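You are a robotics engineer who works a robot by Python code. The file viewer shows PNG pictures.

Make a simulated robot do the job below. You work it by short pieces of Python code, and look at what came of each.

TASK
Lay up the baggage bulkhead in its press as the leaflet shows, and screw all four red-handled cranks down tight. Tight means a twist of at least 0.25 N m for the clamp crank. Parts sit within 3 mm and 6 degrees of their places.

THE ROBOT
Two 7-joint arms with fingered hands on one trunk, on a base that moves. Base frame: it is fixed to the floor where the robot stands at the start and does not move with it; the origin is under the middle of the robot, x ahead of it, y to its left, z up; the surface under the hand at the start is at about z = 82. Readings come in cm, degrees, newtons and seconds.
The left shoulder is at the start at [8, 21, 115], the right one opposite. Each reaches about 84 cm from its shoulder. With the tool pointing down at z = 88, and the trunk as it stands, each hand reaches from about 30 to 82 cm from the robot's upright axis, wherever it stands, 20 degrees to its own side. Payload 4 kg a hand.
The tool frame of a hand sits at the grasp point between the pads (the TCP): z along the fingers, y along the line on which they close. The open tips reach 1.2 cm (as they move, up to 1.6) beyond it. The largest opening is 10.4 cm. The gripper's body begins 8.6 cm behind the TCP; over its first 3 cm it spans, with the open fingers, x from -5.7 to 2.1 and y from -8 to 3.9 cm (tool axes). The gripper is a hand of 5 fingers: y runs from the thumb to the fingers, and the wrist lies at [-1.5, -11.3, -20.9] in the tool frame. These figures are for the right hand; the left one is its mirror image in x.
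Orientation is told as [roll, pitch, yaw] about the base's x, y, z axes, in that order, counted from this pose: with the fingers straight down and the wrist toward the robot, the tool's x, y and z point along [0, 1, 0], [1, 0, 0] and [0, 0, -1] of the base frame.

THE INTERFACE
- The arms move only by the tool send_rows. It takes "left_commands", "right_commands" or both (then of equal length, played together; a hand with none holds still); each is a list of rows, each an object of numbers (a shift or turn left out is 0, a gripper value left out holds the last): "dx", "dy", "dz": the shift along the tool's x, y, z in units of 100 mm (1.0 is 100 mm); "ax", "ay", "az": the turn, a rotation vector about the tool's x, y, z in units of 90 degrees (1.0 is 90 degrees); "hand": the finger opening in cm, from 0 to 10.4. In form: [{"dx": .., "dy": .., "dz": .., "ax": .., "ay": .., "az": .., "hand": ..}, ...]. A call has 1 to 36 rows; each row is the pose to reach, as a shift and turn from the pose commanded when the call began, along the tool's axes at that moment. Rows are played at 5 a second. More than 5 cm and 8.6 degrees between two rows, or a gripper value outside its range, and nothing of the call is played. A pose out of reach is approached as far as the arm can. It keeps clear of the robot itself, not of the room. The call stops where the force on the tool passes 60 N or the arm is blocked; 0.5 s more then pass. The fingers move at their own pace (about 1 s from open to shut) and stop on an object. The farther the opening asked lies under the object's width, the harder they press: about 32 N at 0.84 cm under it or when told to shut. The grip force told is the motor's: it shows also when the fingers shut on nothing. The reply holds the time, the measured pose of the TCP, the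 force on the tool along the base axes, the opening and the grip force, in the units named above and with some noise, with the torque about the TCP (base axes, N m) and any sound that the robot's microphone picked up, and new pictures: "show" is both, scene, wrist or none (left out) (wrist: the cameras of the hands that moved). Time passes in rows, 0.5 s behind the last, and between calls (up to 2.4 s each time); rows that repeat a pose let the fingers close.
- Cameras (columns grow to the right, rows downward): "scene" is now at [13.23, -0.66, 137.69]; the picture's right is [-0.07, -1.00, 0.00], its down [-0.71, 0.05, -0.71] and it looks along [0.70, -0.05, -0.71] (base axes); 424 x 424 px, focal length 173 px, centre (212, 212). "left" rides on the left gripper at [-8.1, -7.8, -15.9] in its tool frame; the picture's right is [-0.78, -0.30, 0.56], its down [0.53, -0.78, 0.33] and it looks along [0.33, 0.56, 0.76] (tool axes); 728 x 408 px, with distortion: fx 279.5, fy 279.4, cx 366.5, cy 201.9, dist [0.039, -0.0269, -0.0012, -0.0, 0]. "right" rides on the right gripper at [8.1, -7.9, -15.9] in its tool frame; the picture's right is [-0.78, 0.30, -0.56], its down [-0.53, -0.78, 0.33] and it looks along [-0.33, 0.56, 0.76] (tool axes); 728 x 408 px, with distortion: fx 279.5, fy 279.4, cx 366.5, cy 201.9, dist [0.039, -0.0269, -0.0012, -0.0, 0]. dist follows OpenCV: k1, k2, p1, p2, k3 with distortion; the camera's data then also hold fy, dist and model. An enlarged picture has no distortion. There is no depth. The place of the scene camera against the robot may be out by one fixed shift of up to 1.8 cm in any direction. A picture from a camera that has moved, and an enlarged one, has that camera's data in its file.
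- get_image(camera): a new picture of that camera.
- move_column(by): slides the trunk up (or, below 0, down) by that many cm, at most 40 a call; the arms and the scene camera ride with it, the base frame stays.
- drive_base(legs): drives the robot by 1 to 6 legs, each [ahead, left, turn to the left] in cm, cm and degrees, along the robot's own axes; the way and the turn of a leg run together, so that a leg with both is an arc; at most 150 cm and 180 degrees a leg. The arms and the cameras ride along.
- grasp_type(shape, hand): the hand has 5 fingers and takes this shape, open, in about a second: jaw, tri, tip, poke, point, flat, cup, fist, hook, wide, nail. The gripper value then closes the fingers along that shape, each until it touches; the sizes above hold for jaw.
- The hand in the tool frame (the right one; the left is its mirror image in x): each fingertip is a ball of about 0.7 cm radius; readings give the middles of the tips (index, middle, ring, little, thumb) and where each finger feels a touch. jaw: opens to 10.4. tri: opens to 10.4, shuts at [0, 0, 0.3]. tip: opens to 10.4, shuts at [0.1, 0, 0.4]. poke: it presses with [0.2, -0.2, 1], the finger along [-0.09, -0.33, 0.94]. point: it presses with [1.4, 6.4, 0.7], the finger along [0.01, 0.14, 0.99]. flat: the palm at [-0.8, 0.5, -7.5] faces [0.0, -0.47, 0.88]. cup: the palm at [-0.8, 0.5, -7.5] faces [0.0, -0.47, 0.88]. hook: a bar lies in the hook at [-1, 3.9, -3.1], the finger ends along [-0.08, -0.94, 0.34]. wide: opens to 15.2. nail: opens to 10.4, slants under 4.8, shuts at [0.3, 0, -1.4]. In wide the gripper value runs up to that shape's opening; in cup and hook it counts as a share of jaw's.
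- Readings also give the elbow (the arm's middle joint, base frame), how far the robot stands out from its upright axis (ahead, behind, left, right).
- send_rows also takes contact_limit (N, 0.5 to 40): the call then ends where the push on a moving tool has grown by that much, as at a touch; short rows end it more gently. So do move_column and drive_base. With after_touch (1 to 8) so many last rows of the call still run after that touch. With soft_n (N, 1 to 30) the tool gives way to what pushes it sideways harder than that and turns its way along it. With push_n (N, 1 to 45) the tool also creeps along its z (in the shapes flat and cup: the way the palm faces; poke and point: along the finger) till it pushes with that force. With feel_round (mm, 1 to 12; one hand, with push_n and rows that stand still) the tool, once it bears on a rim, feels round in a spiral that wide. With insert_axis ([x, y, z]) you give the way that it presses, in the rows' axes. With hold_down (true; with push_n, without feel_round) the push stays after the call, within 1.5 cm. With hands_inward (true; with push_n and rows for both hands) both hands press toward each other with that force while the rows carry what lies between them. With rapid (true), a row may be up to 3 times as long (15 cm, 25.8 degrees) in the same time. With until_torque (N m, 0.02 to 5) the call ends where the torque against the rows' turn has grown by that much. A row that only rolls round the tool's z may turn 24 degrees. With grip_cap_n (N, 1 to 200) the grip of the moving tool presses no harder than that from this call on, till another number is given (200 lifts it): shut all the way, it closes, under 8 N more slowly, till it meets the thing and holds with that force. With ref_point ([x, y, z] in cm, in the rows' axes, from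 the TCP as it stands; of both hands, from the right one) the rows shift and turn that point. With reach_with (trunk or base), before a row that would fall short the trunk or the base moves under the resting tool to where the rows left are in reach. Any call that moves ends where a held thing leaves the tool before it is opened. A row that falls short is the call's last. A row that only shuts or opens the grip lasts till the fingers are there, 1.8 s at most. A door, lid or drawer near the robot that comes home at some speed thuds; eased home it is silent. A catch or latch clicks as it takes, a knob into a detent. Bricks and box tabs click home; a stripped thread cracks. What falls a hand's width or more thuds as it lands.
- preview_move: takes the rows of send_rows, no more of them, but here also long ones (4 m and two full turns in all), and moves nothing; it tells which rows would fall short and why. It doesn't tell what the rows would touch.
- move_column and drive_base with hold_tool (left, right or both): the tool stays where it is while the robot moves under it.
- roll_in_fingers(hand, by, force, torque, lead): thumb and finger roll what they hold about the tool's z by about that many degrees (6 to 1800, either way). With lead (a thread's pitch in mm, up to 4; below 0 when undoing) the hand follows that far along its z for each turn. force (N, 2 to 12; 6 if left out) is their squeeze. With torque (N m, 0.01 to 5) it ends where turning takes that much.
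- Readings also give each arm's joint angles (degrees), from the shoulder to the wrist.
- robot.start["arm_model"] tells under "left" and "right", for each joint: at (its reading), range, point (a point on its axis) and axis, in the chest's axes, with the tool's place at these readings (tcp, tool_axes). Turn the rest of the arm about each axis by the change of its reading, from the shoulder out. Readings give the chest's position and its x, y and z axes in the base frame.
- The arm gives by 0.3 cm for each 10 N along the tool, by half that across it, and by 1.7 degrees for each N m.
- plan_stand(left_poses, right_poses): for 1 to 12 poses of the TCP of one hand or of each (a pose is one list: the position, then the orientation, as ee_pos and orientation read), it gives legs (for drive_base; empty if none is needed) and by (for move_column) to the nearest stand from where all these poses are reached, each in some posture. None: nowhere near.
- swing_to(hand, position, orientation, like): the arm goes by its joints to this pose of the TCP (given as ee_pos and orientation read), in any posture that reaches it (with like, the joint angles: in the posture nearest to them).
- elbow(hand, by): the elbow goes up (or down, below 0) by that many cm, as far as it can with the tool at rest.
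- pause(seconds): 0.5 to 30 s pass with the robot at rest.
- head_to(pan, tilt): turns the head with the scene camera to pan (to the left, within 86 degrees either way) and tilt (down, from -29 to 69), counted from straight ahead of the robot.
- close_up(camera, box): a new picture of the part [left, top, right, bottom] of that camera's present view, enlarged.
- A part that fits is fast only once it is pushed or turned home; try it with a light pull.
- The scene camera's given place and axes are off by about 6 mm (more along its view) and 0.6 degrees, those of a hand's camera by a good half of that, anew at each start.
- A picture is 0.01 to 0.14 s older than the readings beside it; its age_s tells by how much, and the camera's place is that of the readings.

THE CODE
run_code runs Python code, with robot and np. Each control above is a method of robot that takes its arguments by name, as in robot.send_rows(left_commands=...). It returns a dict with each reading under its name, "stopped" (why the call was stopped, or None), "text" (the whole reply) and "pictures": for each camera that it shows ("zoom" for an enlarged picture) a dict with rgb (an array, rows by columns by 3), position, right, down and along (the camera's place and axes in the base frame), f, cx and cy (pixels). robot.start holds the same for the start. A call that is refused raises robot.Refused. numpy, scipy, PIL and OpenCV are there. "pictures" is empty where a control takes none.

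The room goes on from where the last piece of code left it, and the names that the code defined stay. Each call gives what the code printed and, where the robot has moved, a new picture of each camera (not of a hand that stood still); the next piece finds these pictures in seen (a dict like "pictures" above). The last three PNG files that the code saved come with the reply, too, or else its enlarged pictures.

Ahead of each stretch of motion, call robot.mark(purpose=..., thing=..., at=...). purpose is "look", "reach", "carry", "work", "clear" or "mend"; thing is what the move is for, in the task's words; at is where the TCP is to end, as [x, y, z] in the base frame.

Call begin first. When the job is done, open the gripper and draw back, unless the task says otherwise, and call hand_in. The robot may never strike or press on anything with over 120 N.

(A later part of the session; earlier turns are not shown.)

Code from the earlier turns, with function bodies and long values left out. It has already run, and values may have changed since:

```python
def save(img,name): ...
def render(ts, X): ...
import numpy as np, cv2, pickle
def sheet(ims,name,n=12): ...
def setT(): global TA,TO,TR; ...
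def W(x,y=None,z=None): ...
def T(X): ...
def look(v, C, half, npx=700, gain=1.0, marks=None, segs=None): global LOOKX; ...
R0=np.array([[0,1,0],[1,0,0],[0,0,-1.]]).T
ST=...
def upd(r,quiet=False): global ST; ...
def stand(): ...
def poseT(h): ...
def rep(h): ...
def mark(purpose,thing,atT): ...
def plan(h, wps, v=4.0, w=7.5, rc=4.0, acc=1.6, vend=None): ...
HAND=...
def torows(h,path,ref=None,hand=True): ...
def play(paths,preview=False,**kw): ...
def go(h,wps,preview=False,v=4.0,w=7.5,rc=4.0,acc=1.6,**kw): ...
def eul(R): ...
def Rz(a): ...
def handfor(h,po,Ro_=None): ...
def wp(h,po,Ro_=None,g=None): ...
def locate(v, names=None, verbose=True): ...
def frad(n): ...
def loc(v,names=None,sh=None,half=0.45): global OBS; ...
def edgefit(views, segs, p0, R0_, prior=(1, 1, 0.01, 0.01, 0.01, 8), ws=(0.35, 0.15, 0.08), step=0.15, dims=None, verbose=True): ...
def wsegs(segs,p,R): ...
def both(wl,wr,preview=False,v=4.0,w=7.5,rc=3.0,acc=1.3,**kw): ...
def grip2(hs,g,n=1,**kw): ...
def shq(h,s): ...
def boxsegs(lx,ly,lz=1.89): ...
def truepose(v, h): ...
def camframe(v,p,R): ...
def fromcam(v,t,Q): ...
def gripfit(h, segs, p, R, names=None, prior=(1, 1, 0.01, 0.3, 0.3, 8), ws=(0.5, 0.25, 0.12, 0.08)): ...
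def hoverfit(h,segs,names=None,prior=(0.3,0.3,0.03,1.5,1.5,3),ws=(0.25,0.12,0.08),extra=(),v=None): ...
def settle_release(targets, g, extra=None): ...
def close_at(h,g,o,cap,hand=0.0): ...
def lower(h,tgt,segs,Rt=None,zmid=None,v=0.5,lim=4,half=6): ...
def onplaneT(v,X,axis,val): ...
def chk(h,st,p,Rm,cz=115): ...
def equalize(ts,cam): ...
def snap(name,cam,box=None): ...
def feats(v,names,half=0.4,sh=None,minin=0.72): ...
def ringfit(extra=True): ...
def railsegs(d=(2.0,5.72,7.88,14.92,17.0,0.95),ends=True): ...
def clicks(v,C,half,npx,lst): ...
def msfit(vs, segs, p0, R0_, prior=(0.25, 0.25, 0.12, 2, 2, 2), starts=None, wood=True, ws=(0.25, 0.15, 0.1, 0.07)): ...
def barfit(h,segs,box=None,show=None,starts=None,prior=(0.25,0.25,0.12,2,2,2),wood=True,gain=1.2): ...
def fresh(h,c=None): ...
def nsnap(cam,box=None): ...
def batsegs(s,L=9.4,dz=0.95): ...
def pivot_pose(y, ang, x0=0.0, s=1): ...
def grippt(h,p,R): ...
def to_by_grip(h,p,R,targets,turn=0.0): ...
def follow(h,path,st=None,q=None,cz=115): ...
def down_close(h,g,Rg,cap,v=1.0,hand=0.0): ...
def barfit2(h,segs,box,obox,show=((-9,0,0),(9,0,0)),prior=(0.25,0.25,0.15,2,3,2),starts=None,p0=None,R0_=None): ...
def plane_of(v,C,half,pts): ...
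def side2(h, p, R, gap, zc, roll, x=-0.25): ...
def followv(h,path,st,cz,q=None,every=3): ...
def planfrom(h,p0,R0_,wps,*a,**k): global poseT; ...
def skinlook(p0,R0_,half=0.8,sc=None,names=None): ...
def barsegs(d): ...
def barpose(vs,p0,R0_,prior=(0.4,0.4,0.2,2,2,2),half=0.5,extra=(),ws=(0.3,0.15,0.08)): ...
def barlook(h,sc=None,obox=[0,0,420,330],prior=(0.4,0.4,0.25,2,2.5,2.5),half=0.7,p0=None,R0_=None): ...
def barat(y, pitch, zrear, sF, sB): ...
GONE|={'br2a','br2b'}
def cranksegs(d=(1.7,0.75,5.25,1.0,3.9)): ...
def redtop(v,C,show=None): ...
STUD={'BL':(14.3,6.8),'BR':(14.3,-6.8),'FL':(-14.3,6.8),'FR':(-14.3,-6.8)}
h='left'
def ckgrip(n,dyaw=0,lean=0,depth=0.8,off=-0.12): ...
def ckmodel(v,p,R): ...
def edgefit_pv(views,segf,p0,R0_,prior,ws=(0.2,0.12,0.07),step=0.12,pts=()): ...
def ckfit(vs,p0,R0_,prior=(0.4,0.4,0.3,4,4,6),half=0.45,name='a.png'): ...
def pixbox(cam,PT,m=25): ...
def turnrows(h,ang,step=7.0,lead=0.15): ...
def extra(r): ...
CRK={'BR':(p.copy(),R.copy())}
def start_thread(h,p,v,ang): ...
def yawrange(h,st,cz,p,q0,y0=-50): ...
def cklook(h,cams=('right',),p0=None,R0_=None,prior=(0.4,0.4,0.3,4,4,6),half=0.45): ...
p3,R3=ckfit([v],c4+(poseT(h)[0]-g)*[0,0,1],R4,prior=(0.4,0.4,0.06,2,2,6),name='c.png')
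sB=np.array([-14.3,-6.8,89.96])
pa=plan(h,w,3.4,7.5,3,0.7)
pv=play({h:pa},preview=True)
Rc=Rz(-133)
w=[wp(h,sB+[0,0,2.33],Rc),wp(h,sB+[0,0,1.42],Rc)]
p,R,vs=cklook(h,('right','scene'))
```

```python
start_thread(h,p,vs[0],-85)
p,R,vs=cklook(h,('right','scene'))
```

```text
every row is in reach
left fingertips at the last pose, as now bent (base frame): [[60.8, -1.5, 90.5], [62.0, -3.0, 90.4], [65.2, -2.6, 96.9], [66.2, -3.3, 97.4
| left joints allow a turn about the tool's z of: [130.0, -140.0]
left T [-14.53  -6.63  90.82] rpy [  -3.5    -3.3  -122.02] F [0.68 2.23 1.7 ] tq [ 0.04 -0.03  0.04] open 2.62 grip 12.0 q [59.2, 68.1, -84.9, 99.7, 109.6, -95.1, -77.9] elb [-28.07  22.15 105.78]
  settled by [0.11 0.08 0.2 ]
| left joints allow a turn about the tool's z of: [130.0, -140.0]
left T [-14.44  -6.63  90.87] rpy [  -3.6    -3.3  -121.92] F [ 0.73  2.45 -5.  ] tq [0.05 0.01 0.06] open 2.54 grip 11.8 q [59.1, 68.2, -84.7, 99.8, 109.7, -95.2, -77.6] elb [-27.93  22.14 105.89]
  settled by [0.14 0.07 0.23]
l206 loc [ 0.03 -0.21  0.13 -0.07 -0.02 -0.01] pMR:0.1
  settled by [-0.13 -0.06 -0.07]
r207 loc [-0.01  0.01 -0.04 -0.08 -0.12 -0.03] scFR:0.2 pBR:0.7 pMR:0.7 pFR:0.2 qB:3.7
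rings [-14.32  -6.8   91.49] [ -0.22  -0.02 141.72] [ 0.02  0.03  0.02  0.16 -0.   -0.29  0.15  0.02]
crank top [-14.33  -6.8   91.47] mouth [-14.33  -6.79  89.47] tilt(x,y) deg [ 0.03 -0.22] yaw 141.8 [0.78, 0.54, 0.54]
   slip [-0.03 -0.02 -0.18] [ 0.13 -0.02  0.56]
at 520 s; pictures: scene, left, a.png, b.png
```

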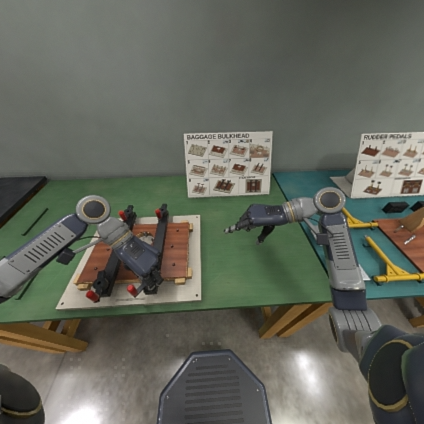

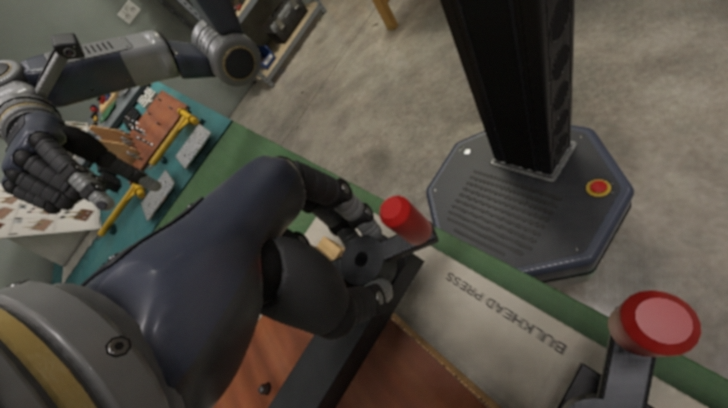

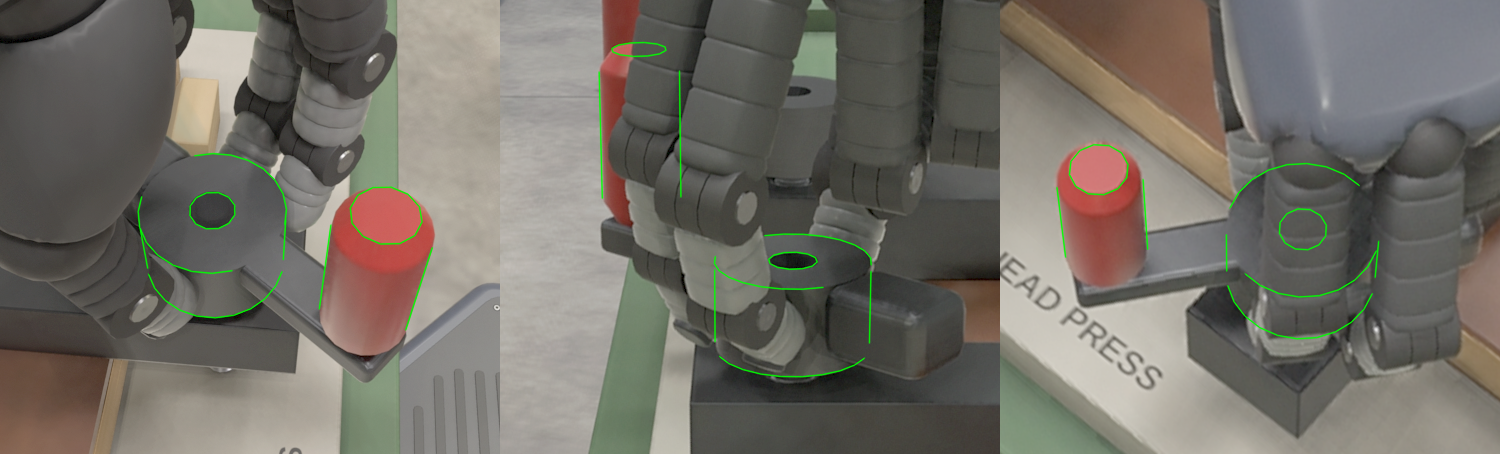

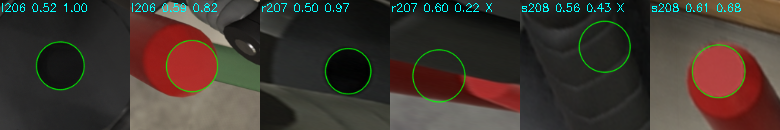

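```python
CRK['FR']=(p.copy(),R.copy()); GONE.add('sFR')
def hpose(k,yaw,depth=1.75):
    p,R=CRK[k]; a=np.radians(eul(R)[2]); c=np.r_[np.array(STUD[k])+4.4*np.array([np.cos(a),np.sin(a)]),p[2]+4.0-depth]
    Rh=Rz(yaw)@R0
    return c-Rh@np.array([0,0.12,0.33]),Rh
def circle(k,a0,da,step=22.0,ramp=3,bump=0.07,pitch=0.15):
    # world displacements from the start, for a clockwise run of da degrees
    n=max(1,int(np.ceil(da/step))+(ramp if ramp else 0))
    if ramp:
        sp=np.minimum(1,np.minimum((np.arange(n)+0.7)/ramp,(n-np.arange(n)-0.3)/ramp))
    else: sp=np.ones(n)
    s=np.cumsum(sp)/sp.sum()*da; u=lambda a:np.array([np.cos(np.radians(a)),np.sin(np.radians(a)),0]); out=[]
    for i,t in enumerate(s):
        b=bump*min(sp[i],sp[i+1] if i+1<n else 0)*(sp.max()*da/sp.sum()/22)**2
        out.append((4.4+b)*u(a0-t)-4.4*u(a0)+[0,0,-pitch*t/360])
    return out
def drows(h,ds):
    Rh=poseT(h)[1]; return [dict(zip(('dx','dy','dz'),map(float,Rh.T@d/10))) for d in ds]
k='FR'; g,Rg=hpose(k,-112); ph,Rh=poseT(h); pt,Rt=truepose(vs[0],h); off=ph-pt; print(g,off)
w=[(ph+[0,0,1.6],None,None),(g+off,Rg,2.9)]
HAND[h]=4.0
pa=plan(h,w,1.4,5,1.2,0.5); a0=eul(CRK[k][1])[2]
full=pa+[(pa[-1][0]+d,Rg,None) for d in circle(k,a0,360,25,0)]
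print(robot.preview_move(left_commands=torows(h,full,hand=False))['text'].split('\n')[0]); followv(h,full,stand()[:2],ST['chest position'][2],every=3)
mark('reach','crank handle',g)
upd(robot.send_rows(left_commands=torows(h,[(ph+[0,0,0.05],Rh,4.0)])))
pa=plan(h,w,1.4,5,1.2,0.5); pa=[(a,b,4.0 if i<len(pa)-3 else c) for i,(a,b,c) in enumerate(pa)]
play({h:pa})
v=nsnap(h,[0,0,728,408]); loc(v); pt,Rt=truepose(v,h)
u=nsnap('right',[100,0,460,300]); loc(u)
p,R=ckfit([v,u],*CRK[k],prior=(0.02,0.02,0.05,0.3,0.3,6)); CRK[k]=(p,R)
print('handle in tool',Rt.T@(p+R@[4.4,0,2.25]-pt),ST['left_fingertips'])
```

```text
[-17.72  -3.97  94.05] [0.22 0.15 0.02]
every row is in reach
left worst 0.02 [ 73.  70. -82. 112. 110. -93. -71.] [[-28, 22, 106], [-30, 23, 107], [-34, 24, 107], [-33, 24, 107], [-28, 23, 108], [-25, 21, 108], [-29, 23, 107], [-34, 24, 107], [-34, 25, 107]]
| left joints allow a turn about the tool's z of: [150.0, -80.0]
left T [-17.6   -3.94  94.18] rpy [  -0.1     0.1  -112.22] F [-0.53  0.9   0.  ] tq [-0.01 -0.    0.02] open 2.97 grip 0.0 q [73.0, 69.6, -81.5, 113.2, 109.6, -93.8, -69.6] elb [-34.17  24.4  106.89]
  settled by [0.26 0.08 0.16]
l209 loc [ 0.05 -0.18  0.1  -0.07 -0.03 -0.01] pMR:0.1
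  settled by [-0.13 -0.06 -0.07]
r210 loc [-0.02  0.06 -0.05 -0.13 -0.13 -0.07] scFR:0.2 pBR:0.7 pMR:0.8 pFR:0.1 qL:2.1
rings [-14.3   -6.79  91.48] [ -0.15  -0.13 141.45] [ 0.12 -0.2  -0.    0.    0.12  0.02]
crank top [-14.29  -6.79  91.47] mouth [-14.29  -6.78  89.47] tilt(x,y) deg [ 0.01 -0.29] yaw 141.3 [0.64, 0.65]
handle in tool [-0.17  0.13  0.56] [[-0.89, 2.09, 0.36], [0.71, 2.26, 0.43], [2.56, -0.69, -5.56], [3.61, -0.9, -6.09], [0.02, -2.09, 0.14]]
at 525 s; pictures: scene, left, a.png, b.png
```

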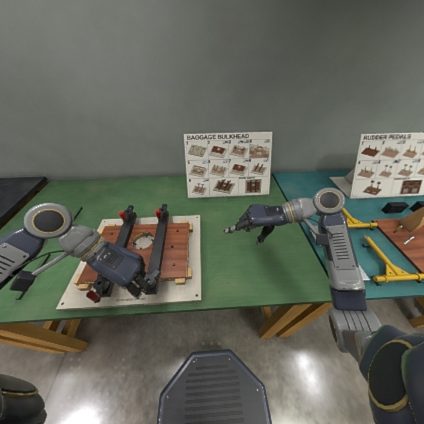

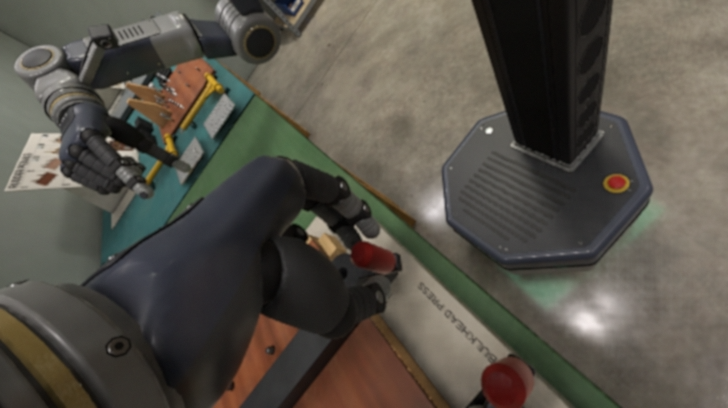

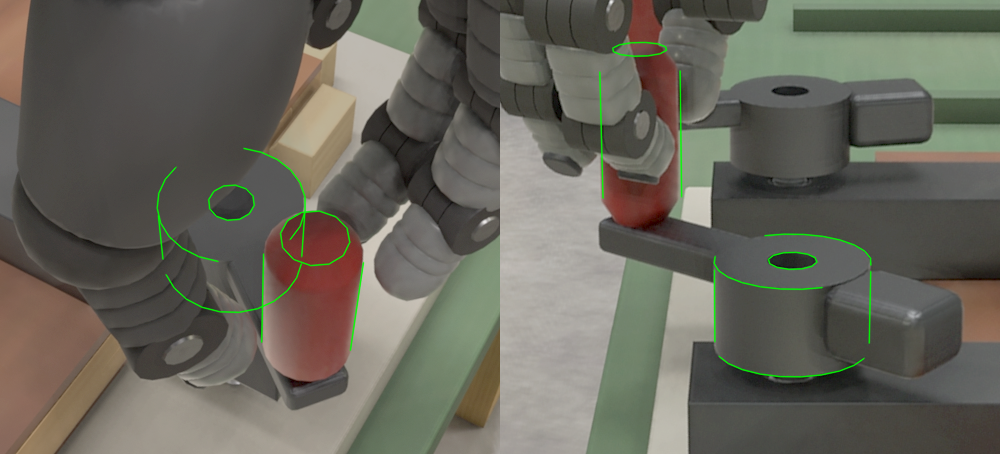

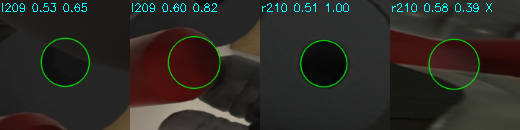

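```python
ph,Rh=poseT(h)
mark('reach','crank handle',ph)
close_at(h,ph+Rh@[-0.14,0,0.2],Rh,8)
def ckstate(k,z0=None,a=None,cams=('right',),name='a.png'):
    v=nsnap(h,[60,0,728,408]); loc(v); vs=[v]
    for c in cams:
        if c=='scene': u=nsnap('scene',[60,195,210,320]); locate(u,verbose=None)
        else: u=nsnap(c,[100,0,460,300]); loc(u)
        vs.append(u)
    pt,Rt=truepose(v,h)
    if a is None:
        d=pt+Rt@[0,0.12,0.3]-np.r_[STUD[k],0]; a=np.degrees(np.arctan2(d[1],d[0]))
    p0=np.r_[STUD[k],CRK[k][0][2] if z0 is None else z0]
    p,R=ckfit(vs,p0,Rz(a),prior=(0.02,0.02,0.15,0.3,0.3,6),name=name); CRK[k]=(p,R); a=np.radians(eul(R)[2])
    F=np.array(ST[h+'_force'])@TR; er=np.array([np.cos(a),np.sin(a),0]); et=np.array([-np.sin(a),np.cos(a),0])
    print('handle in tool',Rt.T@(p+R@[4.4,0,2.25]-pt),'F radial %.1f  against turn %.1f  z %.1f'%(F@er,F@et,F[2]),'tips',[ST[h+'_fingertips'][i] for i in (0,1,4)])
    return p,R,vs
a0=eul(CRK[k][1])[2]
mark('work','crank',poseT(h)[0])
r=upd(robot.send_rows(left_commands=drows(h,circle(k,a0,360,20)))); extra(r); rep(h); print(ST['time'],r.get('left_touch'))
p,R,vs=ckstate(k,91.32)
```

```text
left T [-17.62  -3.93  93.93] rpy [  -0.1     0.1  -112.22] F [-0.87 -0.63 -0.3 ] tq [0.02 0.04 0.03] open 1.13 grip 5.3 q [73.3, 69.3, -81.9, 113.3, 109.2, -93.8, -69.9] elb [-34.18  24.82 106.58]
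  tips [[-0.93, 1.34, 0.44], [0.89, 1.12, 0.4], [-0.06, -1.47, 0.28]] touch [[-0.56, 0.76, 0.4], [0.61, 0.85, 0.45], None, None, [-0.1, -0.81, 0.33]]
STOPPED: stopped in row 9 (left hand): the held thing left the tool; the commanded pose is now the measured one
| left joints allow a turn about the tool's z of: [130.0, -200.0] / stopped in row 9 (left hand): the held thing left the tool; the commanded pose is now the measured one
left T [-10.19  -5.01  94.02] rpy [   0.      0.1  -112.22] F [-1.48 -0.68 -0.5 ] tq [-0.01 -0.01 -0.03] open 0.0 grip 1.6 q [59.3, 71.8, -78.3, 97.4, 108.9, -93.5, -72.6] elb [-27.55  22.74 107.52]
528.8 None
  settled by [0.29 0.03 0.11]
l211 loc [-0.02 -0.18  0.07 -0.12 -0.14 -0.09] scFR:0.1 pBR:1.3 qR:1.1
  settled by [-0.17 -0.03  0.14]
r212 loc [-0.03  0.16 -0.06 -0.09 -0.08 -0.01] scFR:0.1 pMR:1.6 qL:1.8
rings [-14.3   -6.8   91.46] [ 0.    0.   20.43] [ 0.23 -0.5   0.29  0.12]
crank top [-14.25  -6.79  91.46] mouth [-14.27  -6.78  89.46] tilt(x,y) deg [ 0.43 -0.3 ] yaw 18.6 [0.59, 0.49]
handle in tool [0.1  0.24 0.45] F radial -1.6  against turn -0.2  z -0.5 tips [[-0.9, 0.64, 0.38], [0.9, 0.4, 0.37], [0.03, -0.81, 0.28]]
at 529 s; pictures: scene, left, a.png, b.png
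```

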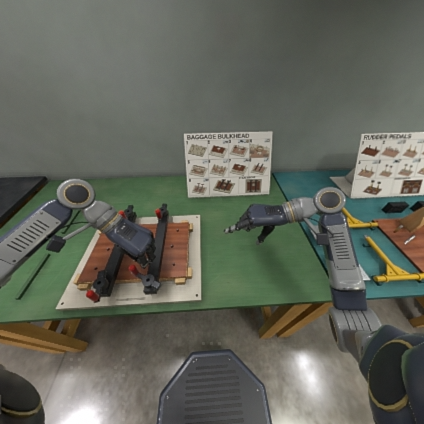

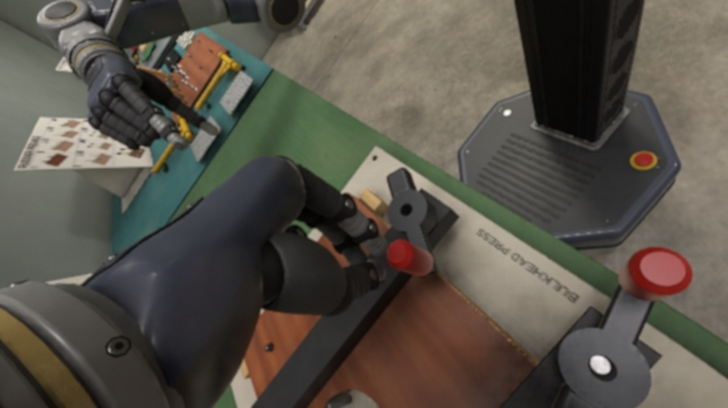

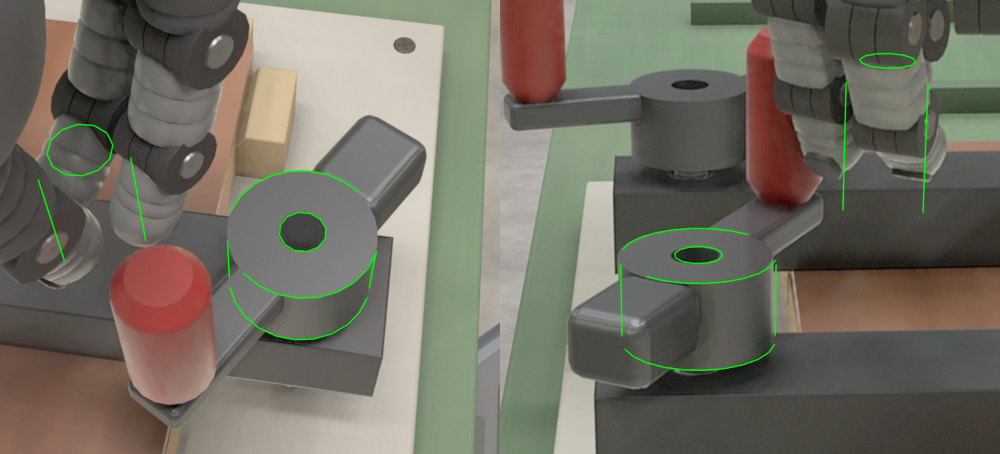

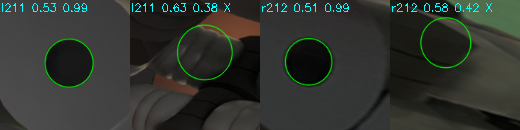

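```python
p,R=ckfit(vs,np.r_[STUD[k],91.44],Rz(62),prior=(0.02,0.02,0.15,0.3,0.3,10),half=0.9); CRK[k]=(p,R)
pt,Rt=truepose(vs[0],h); print(pt,poseT(h)[0])
u=vs[1]
sv=nsnap('scene',[80,220,210,320]); locate(sv,verbose=None)
segs=[]
for y in np.arange(-5,6,1): segs.append((W(pt+Rt@[0,y,1]),W(pt+Rt@[0,y,-5])))
for z in np.arange(-5,1.1,1): segs.append((W(pt+Rt@[0,-5,z]),W(pt+Rt@[0,5,z])))
sheet([look(u,W(pt+[0,0,1]),(6,6),600,gain=1.8),look(vs[0],W(pt+[0,0,1]),(6,6),600,gain=1.8,segs=segs)],'c.png',2)
```

```text
rings [-14.29  -6.79  91.46] [-0.    0.28 59.77] [ 0.26 -0.43 -0.01 -0.03  0.32  0.13]
crank top [-14.25  -6.78  91.46] mouth [-14.26  -6.78  89.46] tilt(x,y) deg [0.29 0.03] yaw 60.4 [0.84, 0.37]
[-10.07  -5.13  94.14] [-9.89 -4.98 94.13]
at 529 s; pictures: a.png, b.png, c.png
```

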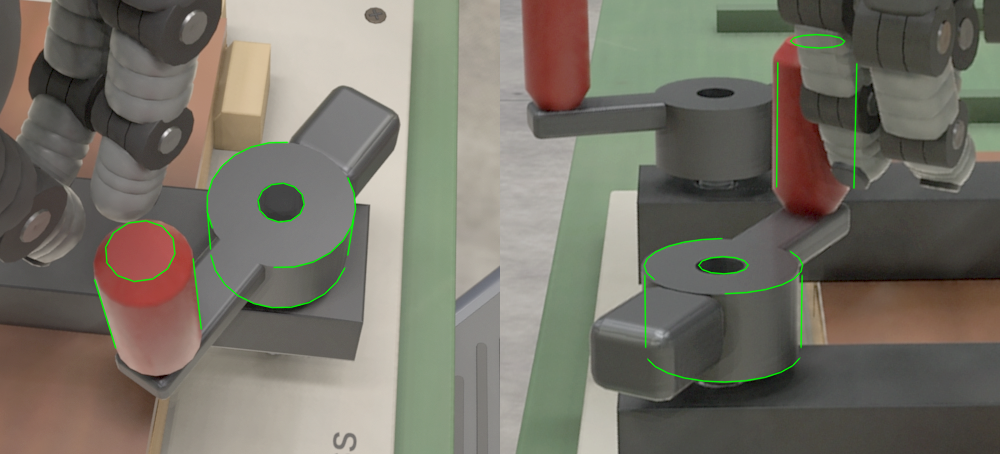

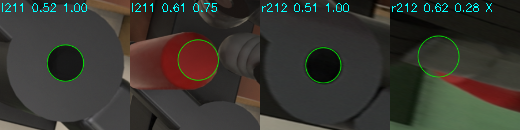

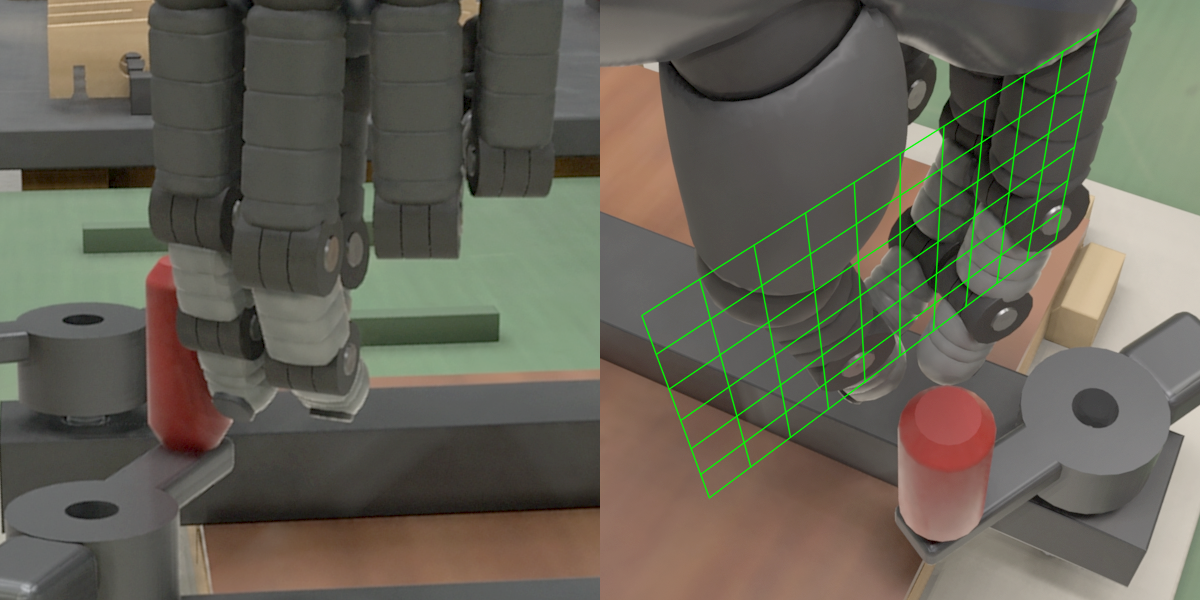

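```python
TURNED={'BR':100,'BL':93,'FL':85,'FR':85+81}
def pusher(k,a,yaw,depth=1.3,r=4.4):
    Rh=Rz(yaw)@R0; c=np.r_[np.array(STUD[k])+r*np.array([np.cos(np.radians(a)),np.sin(np.radians(a))]),CRK[k][0][2]+4.0-depth]
    return c-Rh@np.array([0,0.0,0.35]),Rh
ph,Rh=poseT(h); off=ph-pt; off[2]=0
a1=60.4+55
g,Rg=pusher(k,a1,-112); g=g+off
mark('mend','crank handle',g)
go(h,[(np.r_[ph[:2],97.3],None,None),(np.r_[g[:2],97.3],Rg,None),(g,Rg,None)],v=1.8,rc=1.2,acc=0.7)
fresh(h)
mark('work','crank',poseT(h)[0])
r=upd(robot.send_rows(left_commands=drows(h,circle(k,a1,360,20,bump=0.1)))); extra(r); rep(h); print(ST['time'],r.get('left_touch'))
def findhandle(v,k,z):
    # angle of the red handle from its colour, seen in the plane of its top
    aa=np.arange(0,360,2.0); best=[]
    for a in aa:
        c=np.r_[np.array(STUD[k])+4.4*np.array([np.cos(np.radians(a)),np.sin(np.radians(a))]),0]
        X=np.array([c+[dx,dy,z+dz] for dz in (4.0,3.2,2.2,1.2) for dx,dy in ((0,0),(0.5,0),(-0.5,0),(0,0.5),(0,-0.5))]); best.append(X)
    sc=0
    for u in v:
        im=render(u.ts(),W(np.array(best))).astype(float); sc=sc+((im[...,0]>1.7*im[...,1])&(im[...,0]>1.7*im[...,2])&(im[...,0]>30)&(np.abs(im[...,1]-im[...,2])<0.25*im[...,1]+5)).sum(1)
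    sc=sum(np.roll(sc,i) for i in range(-2,3)); return aa[np.argmax(sc)]
def ckstate(k,z0=None,a=None,cams=('right',),name='a.png'):
    v=nsnap(h,[60,0,728,408]); loc(v); vs=[v]
    for c in cams:
        if c=='scene': u=nsnap('scene',[60,195,210,320]); locate(u,verbose=None)
        else: u=nsnap(c,[100,0,460,300]); loc(u)
        vs.append(u)
    pt,Rt=truepose(v,h); z0=CRK[k][0][2] if z0 is None else z0
    if a is None: a=findhandle(vs,k,z0)
    p,R=ckfit(vs,np.r_[STUD[k],z0],Rz(a),prior=(0.02,0.02,0.15,0.3,0.3,8),name=name,half=0.5); CRK[k]=(p,R); a=np.radians(eul(R)[2])
    F=np.array(ST[h+'_force'])@TR; er=np.array([np.cos(a),np.sin(a),0]); et=np.array([-np.sin(a),np.cos(a),0]); d=pt-p
    tq=np.array(ST[h+'_wrist_torque'])@TR
    print('hand at %.1f deg r %.2f z %.2f; crank %.1f'%(np.degrees(np.arctan2(d[1],d[0])),np.hypot(*d[:2]),pt[2],np.degrees(a)),'| F radial %.1f against turn %.1f z %.1f'%(F@er,F@et,F[2]),'| twist %.3f'%(np.cross(d/100,F)[2]+tq[2]),'tips',[ST[h+'_fingertips'][i] for i in (0,1,4)])
    return p,R,vs
p,R,vs=ckstate(k,91.31,cams=('right','scene'))
```

```text
| left joints allow a turn about the tool's z of: [140.0, -90.0]
left T [-16.25  -2.82  94.4 ] rpy [  -0.1     0.1  -112.22] F [ 0.53  0.34 -0.1 ] tq [ 0.03 -0.   -0.02] open 0.0 grip 8.1 q [71.9, 69.4, -79.4, 109.6, 109.7, -96.3, -71.4] elb [-33.69  24.77 106.55]
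  settled by [0.34 0.2  0.06]
| left joints allow a turn about the tool's z of: [140.0, -90.0]
left T [-16.28  -2.8   94.21] rpy [  -0.1     0.   -111.82] F [-0.9  -0.95  0.4 ] tq [0.03 0.02 0.03] open 0.0 grip 3.8 q [72.1, 69.4, -79.9, 109.6, 109.6, -95.9, -71.3] elb [-33.79  24.54 106.6 ]
536.0 None
  settled by [0.32 0.01 0.16]
l214 loc [ 0.12 -0.26  0.1  -0.08 -0.06 -0.02] scFR:0.1 pMR:0.2
  settled by [-0.17 -0.03  0.23]
r215 loc [-0.06  0.22  0.01  0.01 -0.09  0.  ] scFR:0.4 pBR:0.5 pMR:0.8 pFR:0.3 qB:3.9
rings [-14.32  -6.79  91.31] [-0.   -0.11 91.36] [-0.07 -0.01 -0.01  0.02 -0.   -0.12]
crank top [-14.31  -6.76  91.3 ] mouth [-14.31  -6.76  89.3 ] tilt(x,y) deg [-0.07 -0.02] yaw 91.3 [0.47, 0.72, 0.53]
hand at 116.8 deg r 4.31 z 94.31; crank 91.3 | F radial -0.9 against turn 0.9 z 0.4 | twist 0.083 tips [[-0.82, 0.31, 0.48], [0.98, 0.22, 0.45], [0.06, -0.51, 0.19]]
at 536 s; pictures: scene, left, a.png, b.png
```

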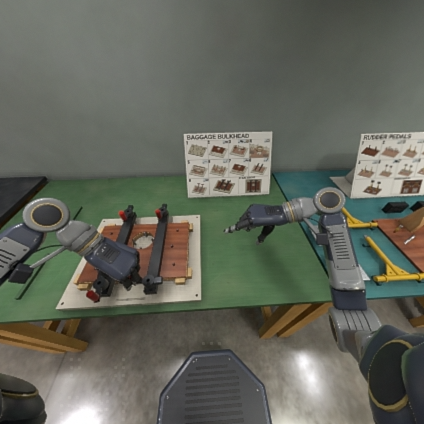

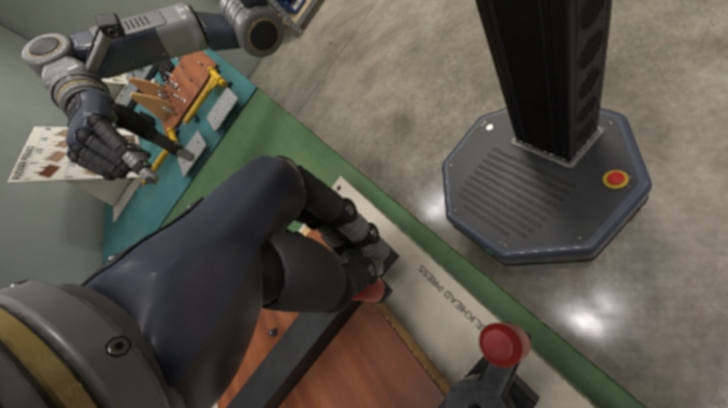

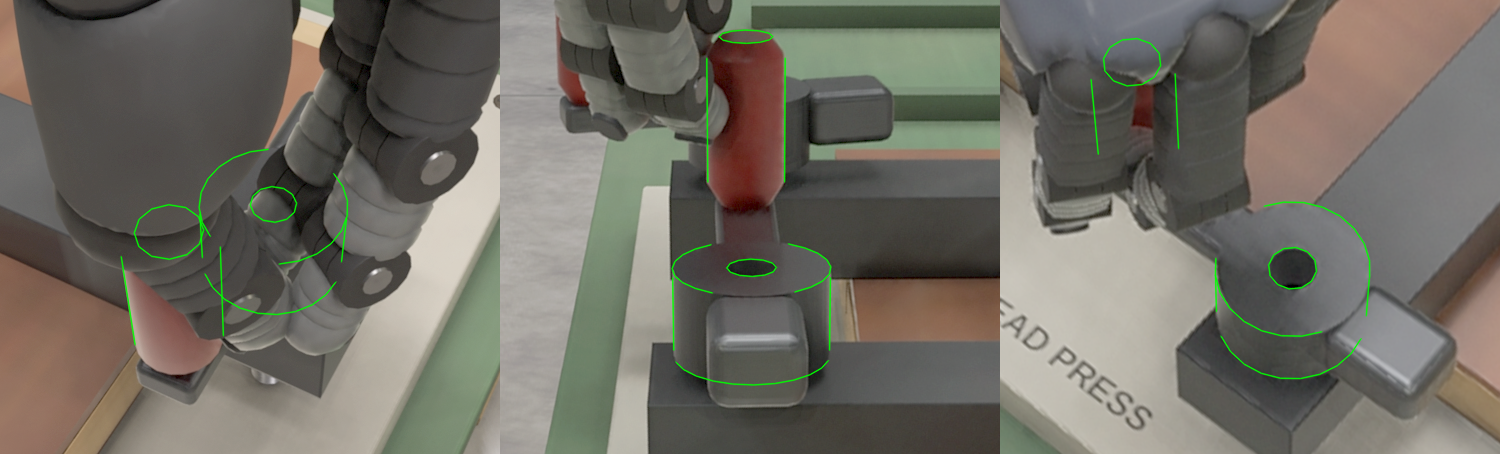

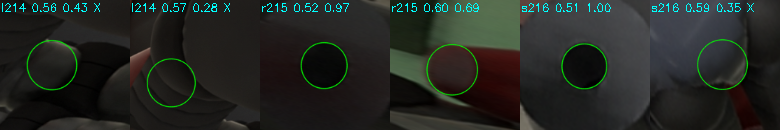

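```python
TURNED['FR']+=329; ah=a1-360
def run(k,ah,da,step=24.0):
    mark('work','crank',poseT(h)[0])
    r=upd(robot.send_rows(left_commands=drows(h,circle(k,ah,da,step,bump=0.1)))); extra(r); rep(h); print(ST['time'],r.get('left_touch'))
    return ah-da
def track(k,aprev,p,R,approx):
    d=(aprev-eul(R)[2]-approx+180)%360-180+approx; TURNED[k]+=d; print('turned by %.0f total %.0f -> expected top %.3f, measured %.3f'%(d,TURNED[k],91.505-TURNED[k]/360*0.15,p[2]))
aprev=eul(R)[2]
ah=run(k,ah,790)
p,R,vs=ckstate(k,90.98,cams=('right','scene')); track(k,aprev,p,R,790)
```

```text
| left joints allow a turn about the tool's z of: [130.0, -200.0]
left T [-11.5   -3.53  93.89] rpy [  -0.2     0.   -112.12] F [-6.69 -1.27 -0.7 ] tq [ 0.   -0.04 -0.16] open 0.0 grip 8.1 q [63.2, 72.1, -79.7, 99.2, 109.9, -94.0, -74.0] elb [-29.49  23.69 107.93]
543.7 [None, [1.39, 1.78, -0.6], None, None, None]
  settled by [ 0.15 -0.13  0.08]
l217 loc [ 0.02 -0.12  0.05 -0.05 -0.01 -0.01] scFR:0.0 pBR:0.1
  settled by [-0.18  0.15  0.17]
r218 loc [-0.1   0.28  0.02 -0.07 -0.13 -0.06] scFR:0.4 pML:10.5 pBR:0.4 pMR:0.7 pFR:0.1
rings [-14.31  -6.79  90.98] [0. 0. 0.] [ 0.15 -0.14 -0.02  0.04  0.01 -0.23]
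crank top [-14.32  -6.79  90.99] mouth [-14.27  -6.78  88.99] tilt(x,y) deg [-1.49 -0.27] yaw 2.4 [0.61, 0.58, 0.53]
hand at 46.7 deg r 4.16 z 93.96; crank 2.4 | F radial -6.7 against turn -1.0 z -0.7 | twist 0.007 tips [[-0.86, 0.39, 0.46], [0.86, 0.38, 0.44], [-0.19, -0.18, 0.2]]
turned by 809 total 1304 -> expected top 90.962, measured 90.987
at 545 s; pictures: scene, left, a.png, b.png
```

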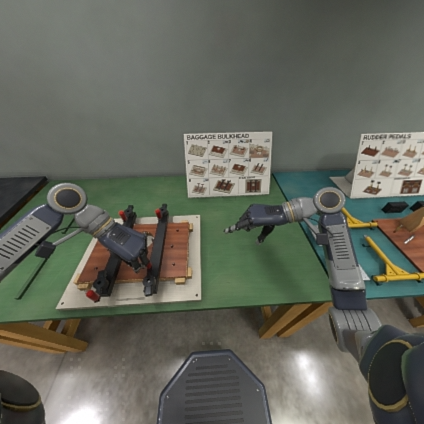

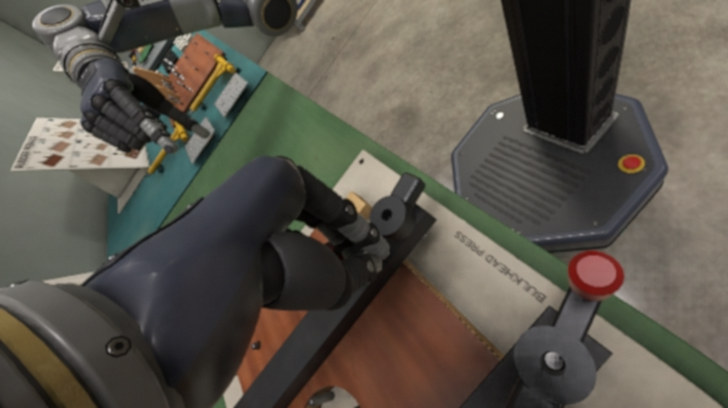

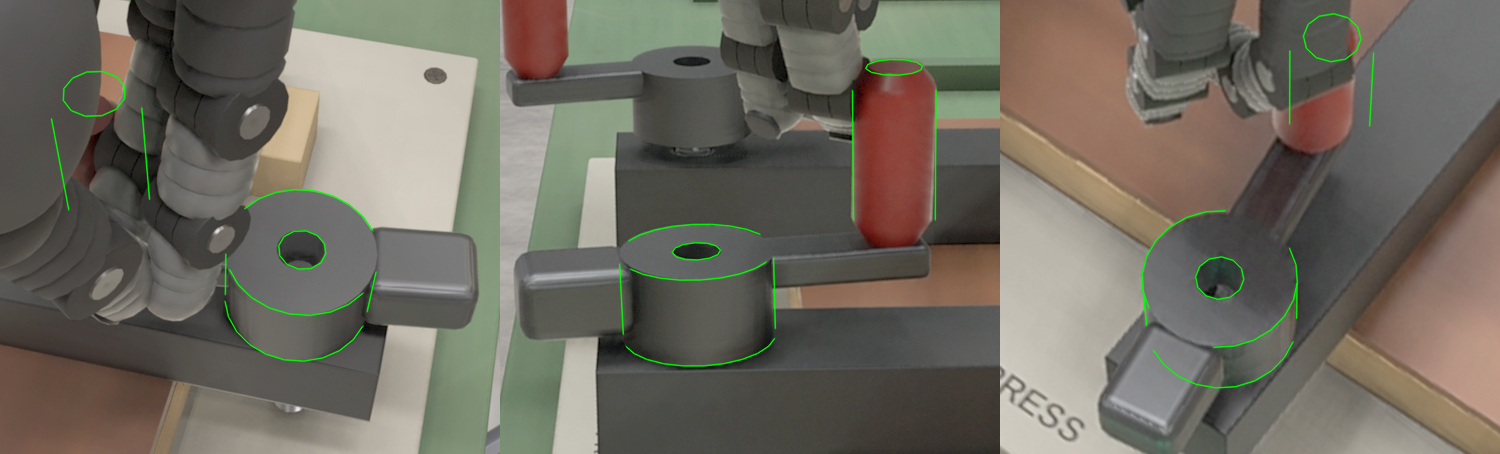

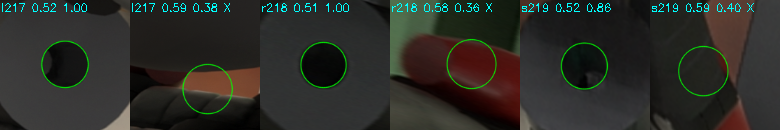

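```python
def creep(k,ah,da,step,lim,**kw):
    mark('work','crank',poseT(h)[0]); p0=poseT(h)[0]
    r=upd(robot.send_rows(left_commands=drows(h,circle(k,ah,da,step,ramp=0,bump=0)),contact_limit=lim,**kw)); extra(r); rep(h); print(ST['time'],r.get('left_touch'))
    if not r['stopped']: return ah-da,False
    d=poseT(h)[0]-p0+4.4*np.array([np.cos(np.radians(ah)),np.sin(np.radians(ah)),0]); a=np.degrees(np.arctan2(d[1],d[0]))
    return ah-(ah-a+20)%360+20,True
TURNED['FR']-=6; aprev=8.5
ah,hit=creep(k,ah,148,6.0,12); print(ah%360,hit)
p,R,vs=ckstate(k,90.92,cams=('right','scene')); track(k,aprev,p,R,140)
```

```text
| left joints allow a turn about the tool's z of: [150.0, -120.0]
left T [-15.34 -11.29  93.93] rpy [  -0.2     0.1  -111.82] F [-0.1  -0.02  0.3 ] tq [-0.03  0.02  0.  ] open 0.0 grip 7.9 q [57.8, 70.5, -81.9, 111.0, 106.4, -85.5, -59.1] elb [-27.23  22.12 107.14]
550.1 None
257.4000000000001 False
  settled by [ 0.15  0.33 -0.03]
l220 loc [-0.1  -0.19  0.12 -0.03  0.04 -0.01] scFR:0.3 pMR:0.2 pFR:0.5
  settled by [-0.1   0.01  0.08]
r221 loc [-0.04  0.2  -0.12  0.03 -0.17  0.04] scFR:0.4 pFR:2.1 qB:0.6 qL:0.6
rings [-14.33  -6.8   90.9 ] [  -0.     -0.1  -131.39] [ 0.07  0.02  0.04 -0.05  0.04 -0.09  0.01 -0.04]
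crank top [-14.32  -6.78  90.94] mouth [-14.31  -6.79  88.94] tilt(x,y) deg [-0.17  0.15] yaw -131.2 [0.85, 0.61, 0.65]
hand at -102.0 deg r 4.53 z 93.93; crank -131.2 | F radial 0.1 against turn -0.1 z 0.3 | twist -0.004 tips [[-0.88, 0.26, 0.4], [0.97, 0.16, 0.39], [0.03, -0.31, 0.2]]
turned by 140 total 1438 -> expected top 90.906, measured 90.942
at 558 s; pictures: scene, left, a.png, b.png
```

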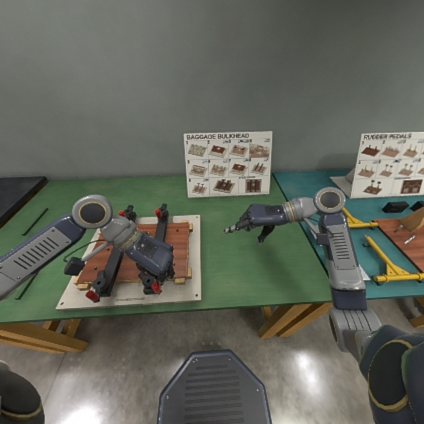

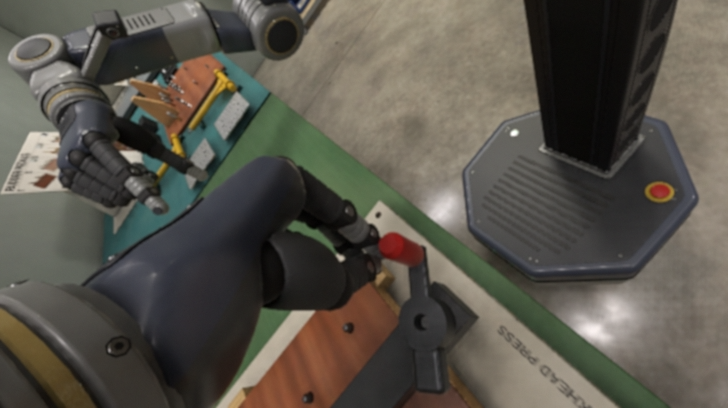

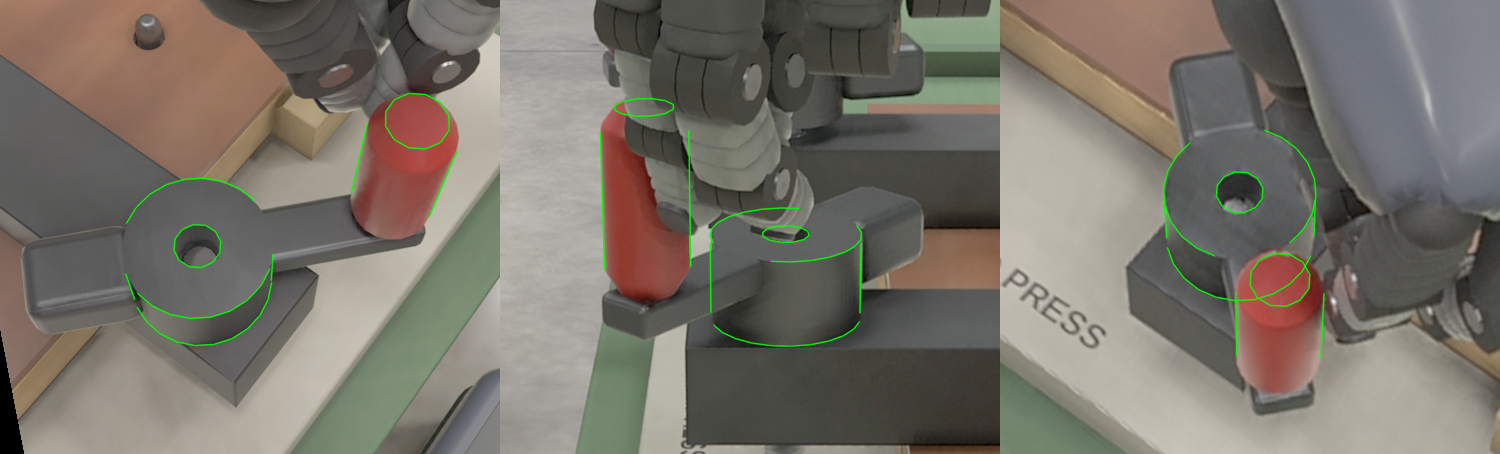

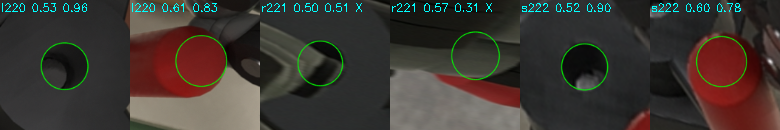

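```python
def barcheck(vs,y):
    S=[((-16.5,1.7,0),(16.5,1.7,0)),((-16.5,-1.7,0),(16.5,-1.7,0)),((-16.5,1.7,0),(-16.5,-1.7,0)),((16.5,1.7,0),(16.5,-1.7,0)),((-16.5,-1.7,-2.38),(16.5,-1.7,-2.38)),((-16.5,-1.7,0),(-16.5,-1.7,-2.38))]
    p,R=edgefit(vs,S,np.array([0,y,88.9]),Rz(0.3),prior=(0.1,0.1,0.1,0.2,1,0.5),ws=(0.25,0.12,0.07),step=0.2); print('bar top at studs',(p+R@[-14.3,0,0])[2].round(3),(p+R@[14.3,0,0])[2].round(3)); return p,R,S
pb,Rb,S=barcheck(vs,-6.8)
for u in vs[1:2]:
    pb1,Rb1,_=barcheck([u],-6.8)
    pc,Rc_,inl=edgefit_pv([u],ckmodel,p,R,(0.01,0.01,0.2,0.01,0.01,2)); print(pc,inl)
sheet([look(vs[1],W(-14.3,-6.8,89.2),(3,2),750,gain=2.2),look(vs[0],W(-14.3,-6.8,89.5),(3,2),750,gain=2.2)],'a.png',2)
save(look(vs[1],W(-2,-6.8,88),(16,5),1500,gain=2.0,segs=wsegs(S,pb,Rb)),'b.png')
```

```text
fit [-0.03 -6.78 88.95] [-0.06 -0.1   0.4 ]  inl ['1 3 7 0 1 9', '6 8 7 3 9 8', '3 4 8 1 5 4']
bar top at studs 88.93 88.979
fit [-0.03 -6.83 88.98] [-0.05 -0.14  0.32]  inl ['6 9 7 5 9 8']
bar top at studs 88.943 89.013
[-14.3   -6.78  90.95] [0.64]
at 558 s; pictures: a.png, b.png
```

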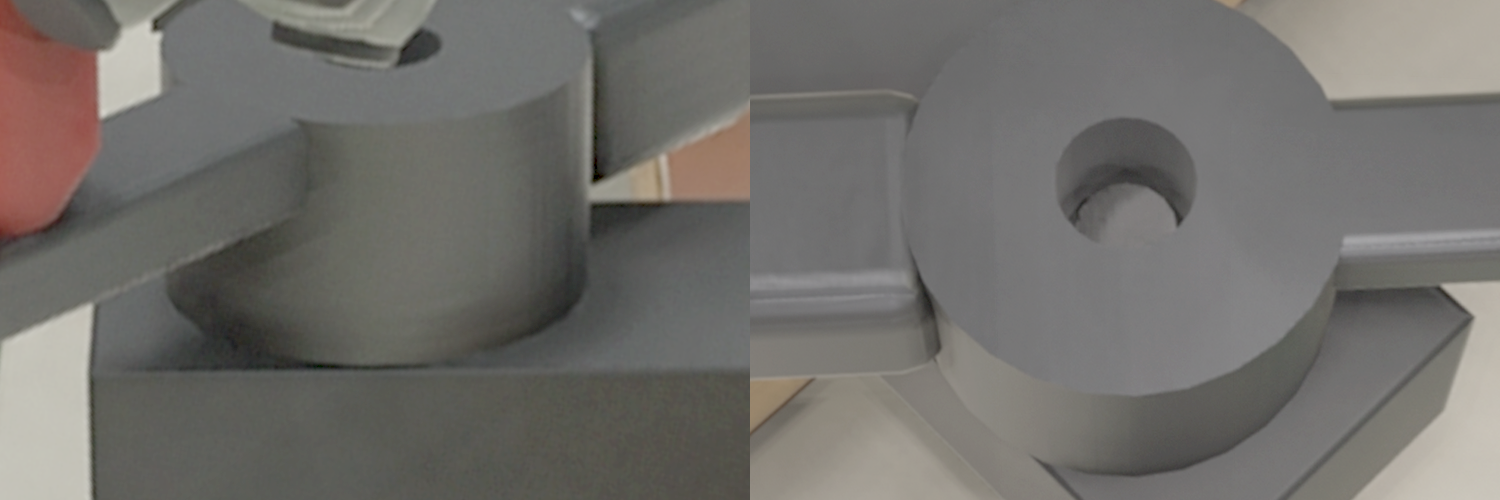

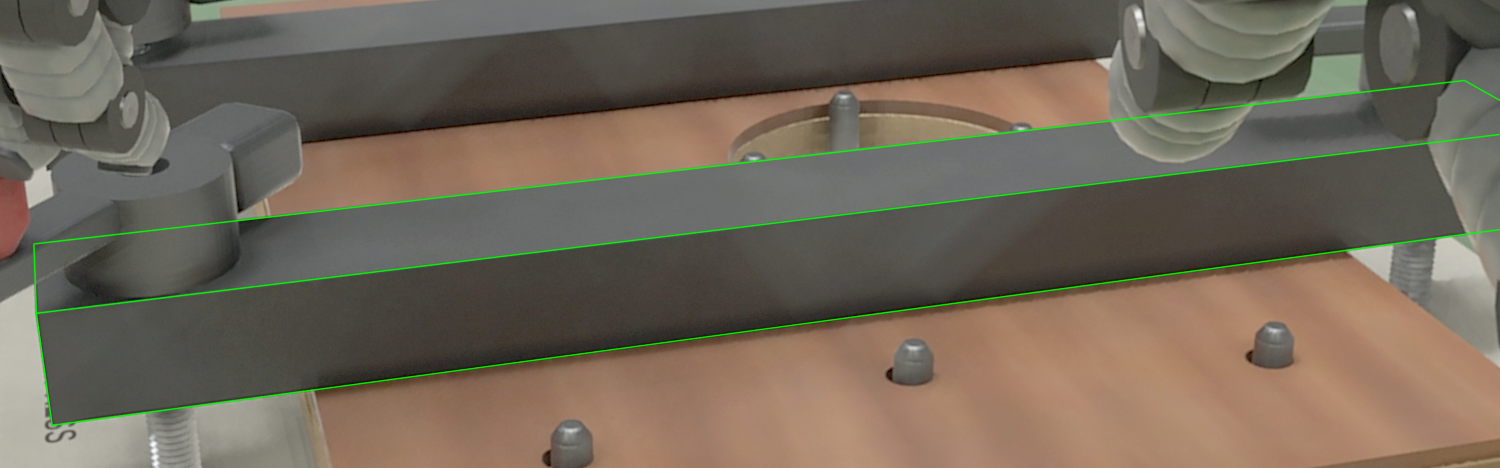

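```python
START={'FR':-133.7,'BR':-85.8,'BL':-90.9,'FL':-81.7}
def goto_crank(k,yaw,lead=55,back=None,zc=98.3):
    ph,Rh=poseT(h); a1=eul(CRK[k][1])[2]+lead; g,Rg=pusher(k,a1,yaw); g=g+OFF
    b=np.zeros(3) if back is None else back
    w=[(np.r_[(ph+b)[:2],zc],None,None),(np.r_[g[:2],zc],Rg,None),(g,Rg,None)]
    pa=plan(h,w,3.6,7.5,2.0,0.9)
    full=plan(h,w,5,8,2.0,2)+[(g+d,Rg,None) for d in circle(k,a1,360,36,0)]
    t=robot.preview_move(left_commands=torows(h,full[:36],hand=False))['text'].split('\n')[0]; print(t); assert 'every row is in reach' in t
    mark('reach','crank handle',g); play({h:pa}); fresh(h)
    return a1
def backdir(a,d=0.6): return d*np.array([-np.sin(np.radians(a)),np.cos(np.radians(a)),0])
OFF=np.array([0.08,0.1,0])
k='BR'
ah=goto_crank(k,-58,back=backdir(-102))
p,R,vs=ckstate(k,cams=('scene',)); TURNED[k]=(START[k]-eul(R)[2])%360; print(TURNED[k])
```

```text
every row is in reach
| left joints allow a turn about the tool's z of: [70.0, -180.0]
left T [ 11.54 -10.24  94.49] rpy [ -0.2    0.   -58.22] F [-0.22  0.46  0.3 ] tq [-0.01  0.01 -0.01] open 0.0 grip 8.2 q [37.4, 79.3, -78.2, 69.3, 94.0, -64.6, -31.4] elb [-18.34  16.66 111.51]
  settled by [ 0.13 -0.07  0.01]
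l223 loc [ 0.03 -0.01 -0.06  0.02  0.    0.08] scBR:0.5 pBR:0.5 pMR:0.8 qR:1.1
rings [14.31 -6.8  91.47] [  0.    -0.29 174.27] [ 0.19  0.11  0.03  0.01  0.07 -0.29]
crank top [14.38 -6.79 91.4 ] mouth [14.37 -6.8  89.4 ] tilt(x,y) deg [0.16 0.09] yaw 174.4 [0.77, 0.5]
hand at -128.4 deg r 4.49 z 94.56; crank 174.4 | F radial 0.3 against turn -0.4 z 0.3 | twist -0.031 tips [[-0.88, 0.38, 0.41], [0.97, 0.16, 0.39], [0.03, -0.31, 0.2]]
99.79678752136738
at 568 s; pictures: scene, left, a.png, b.png
```

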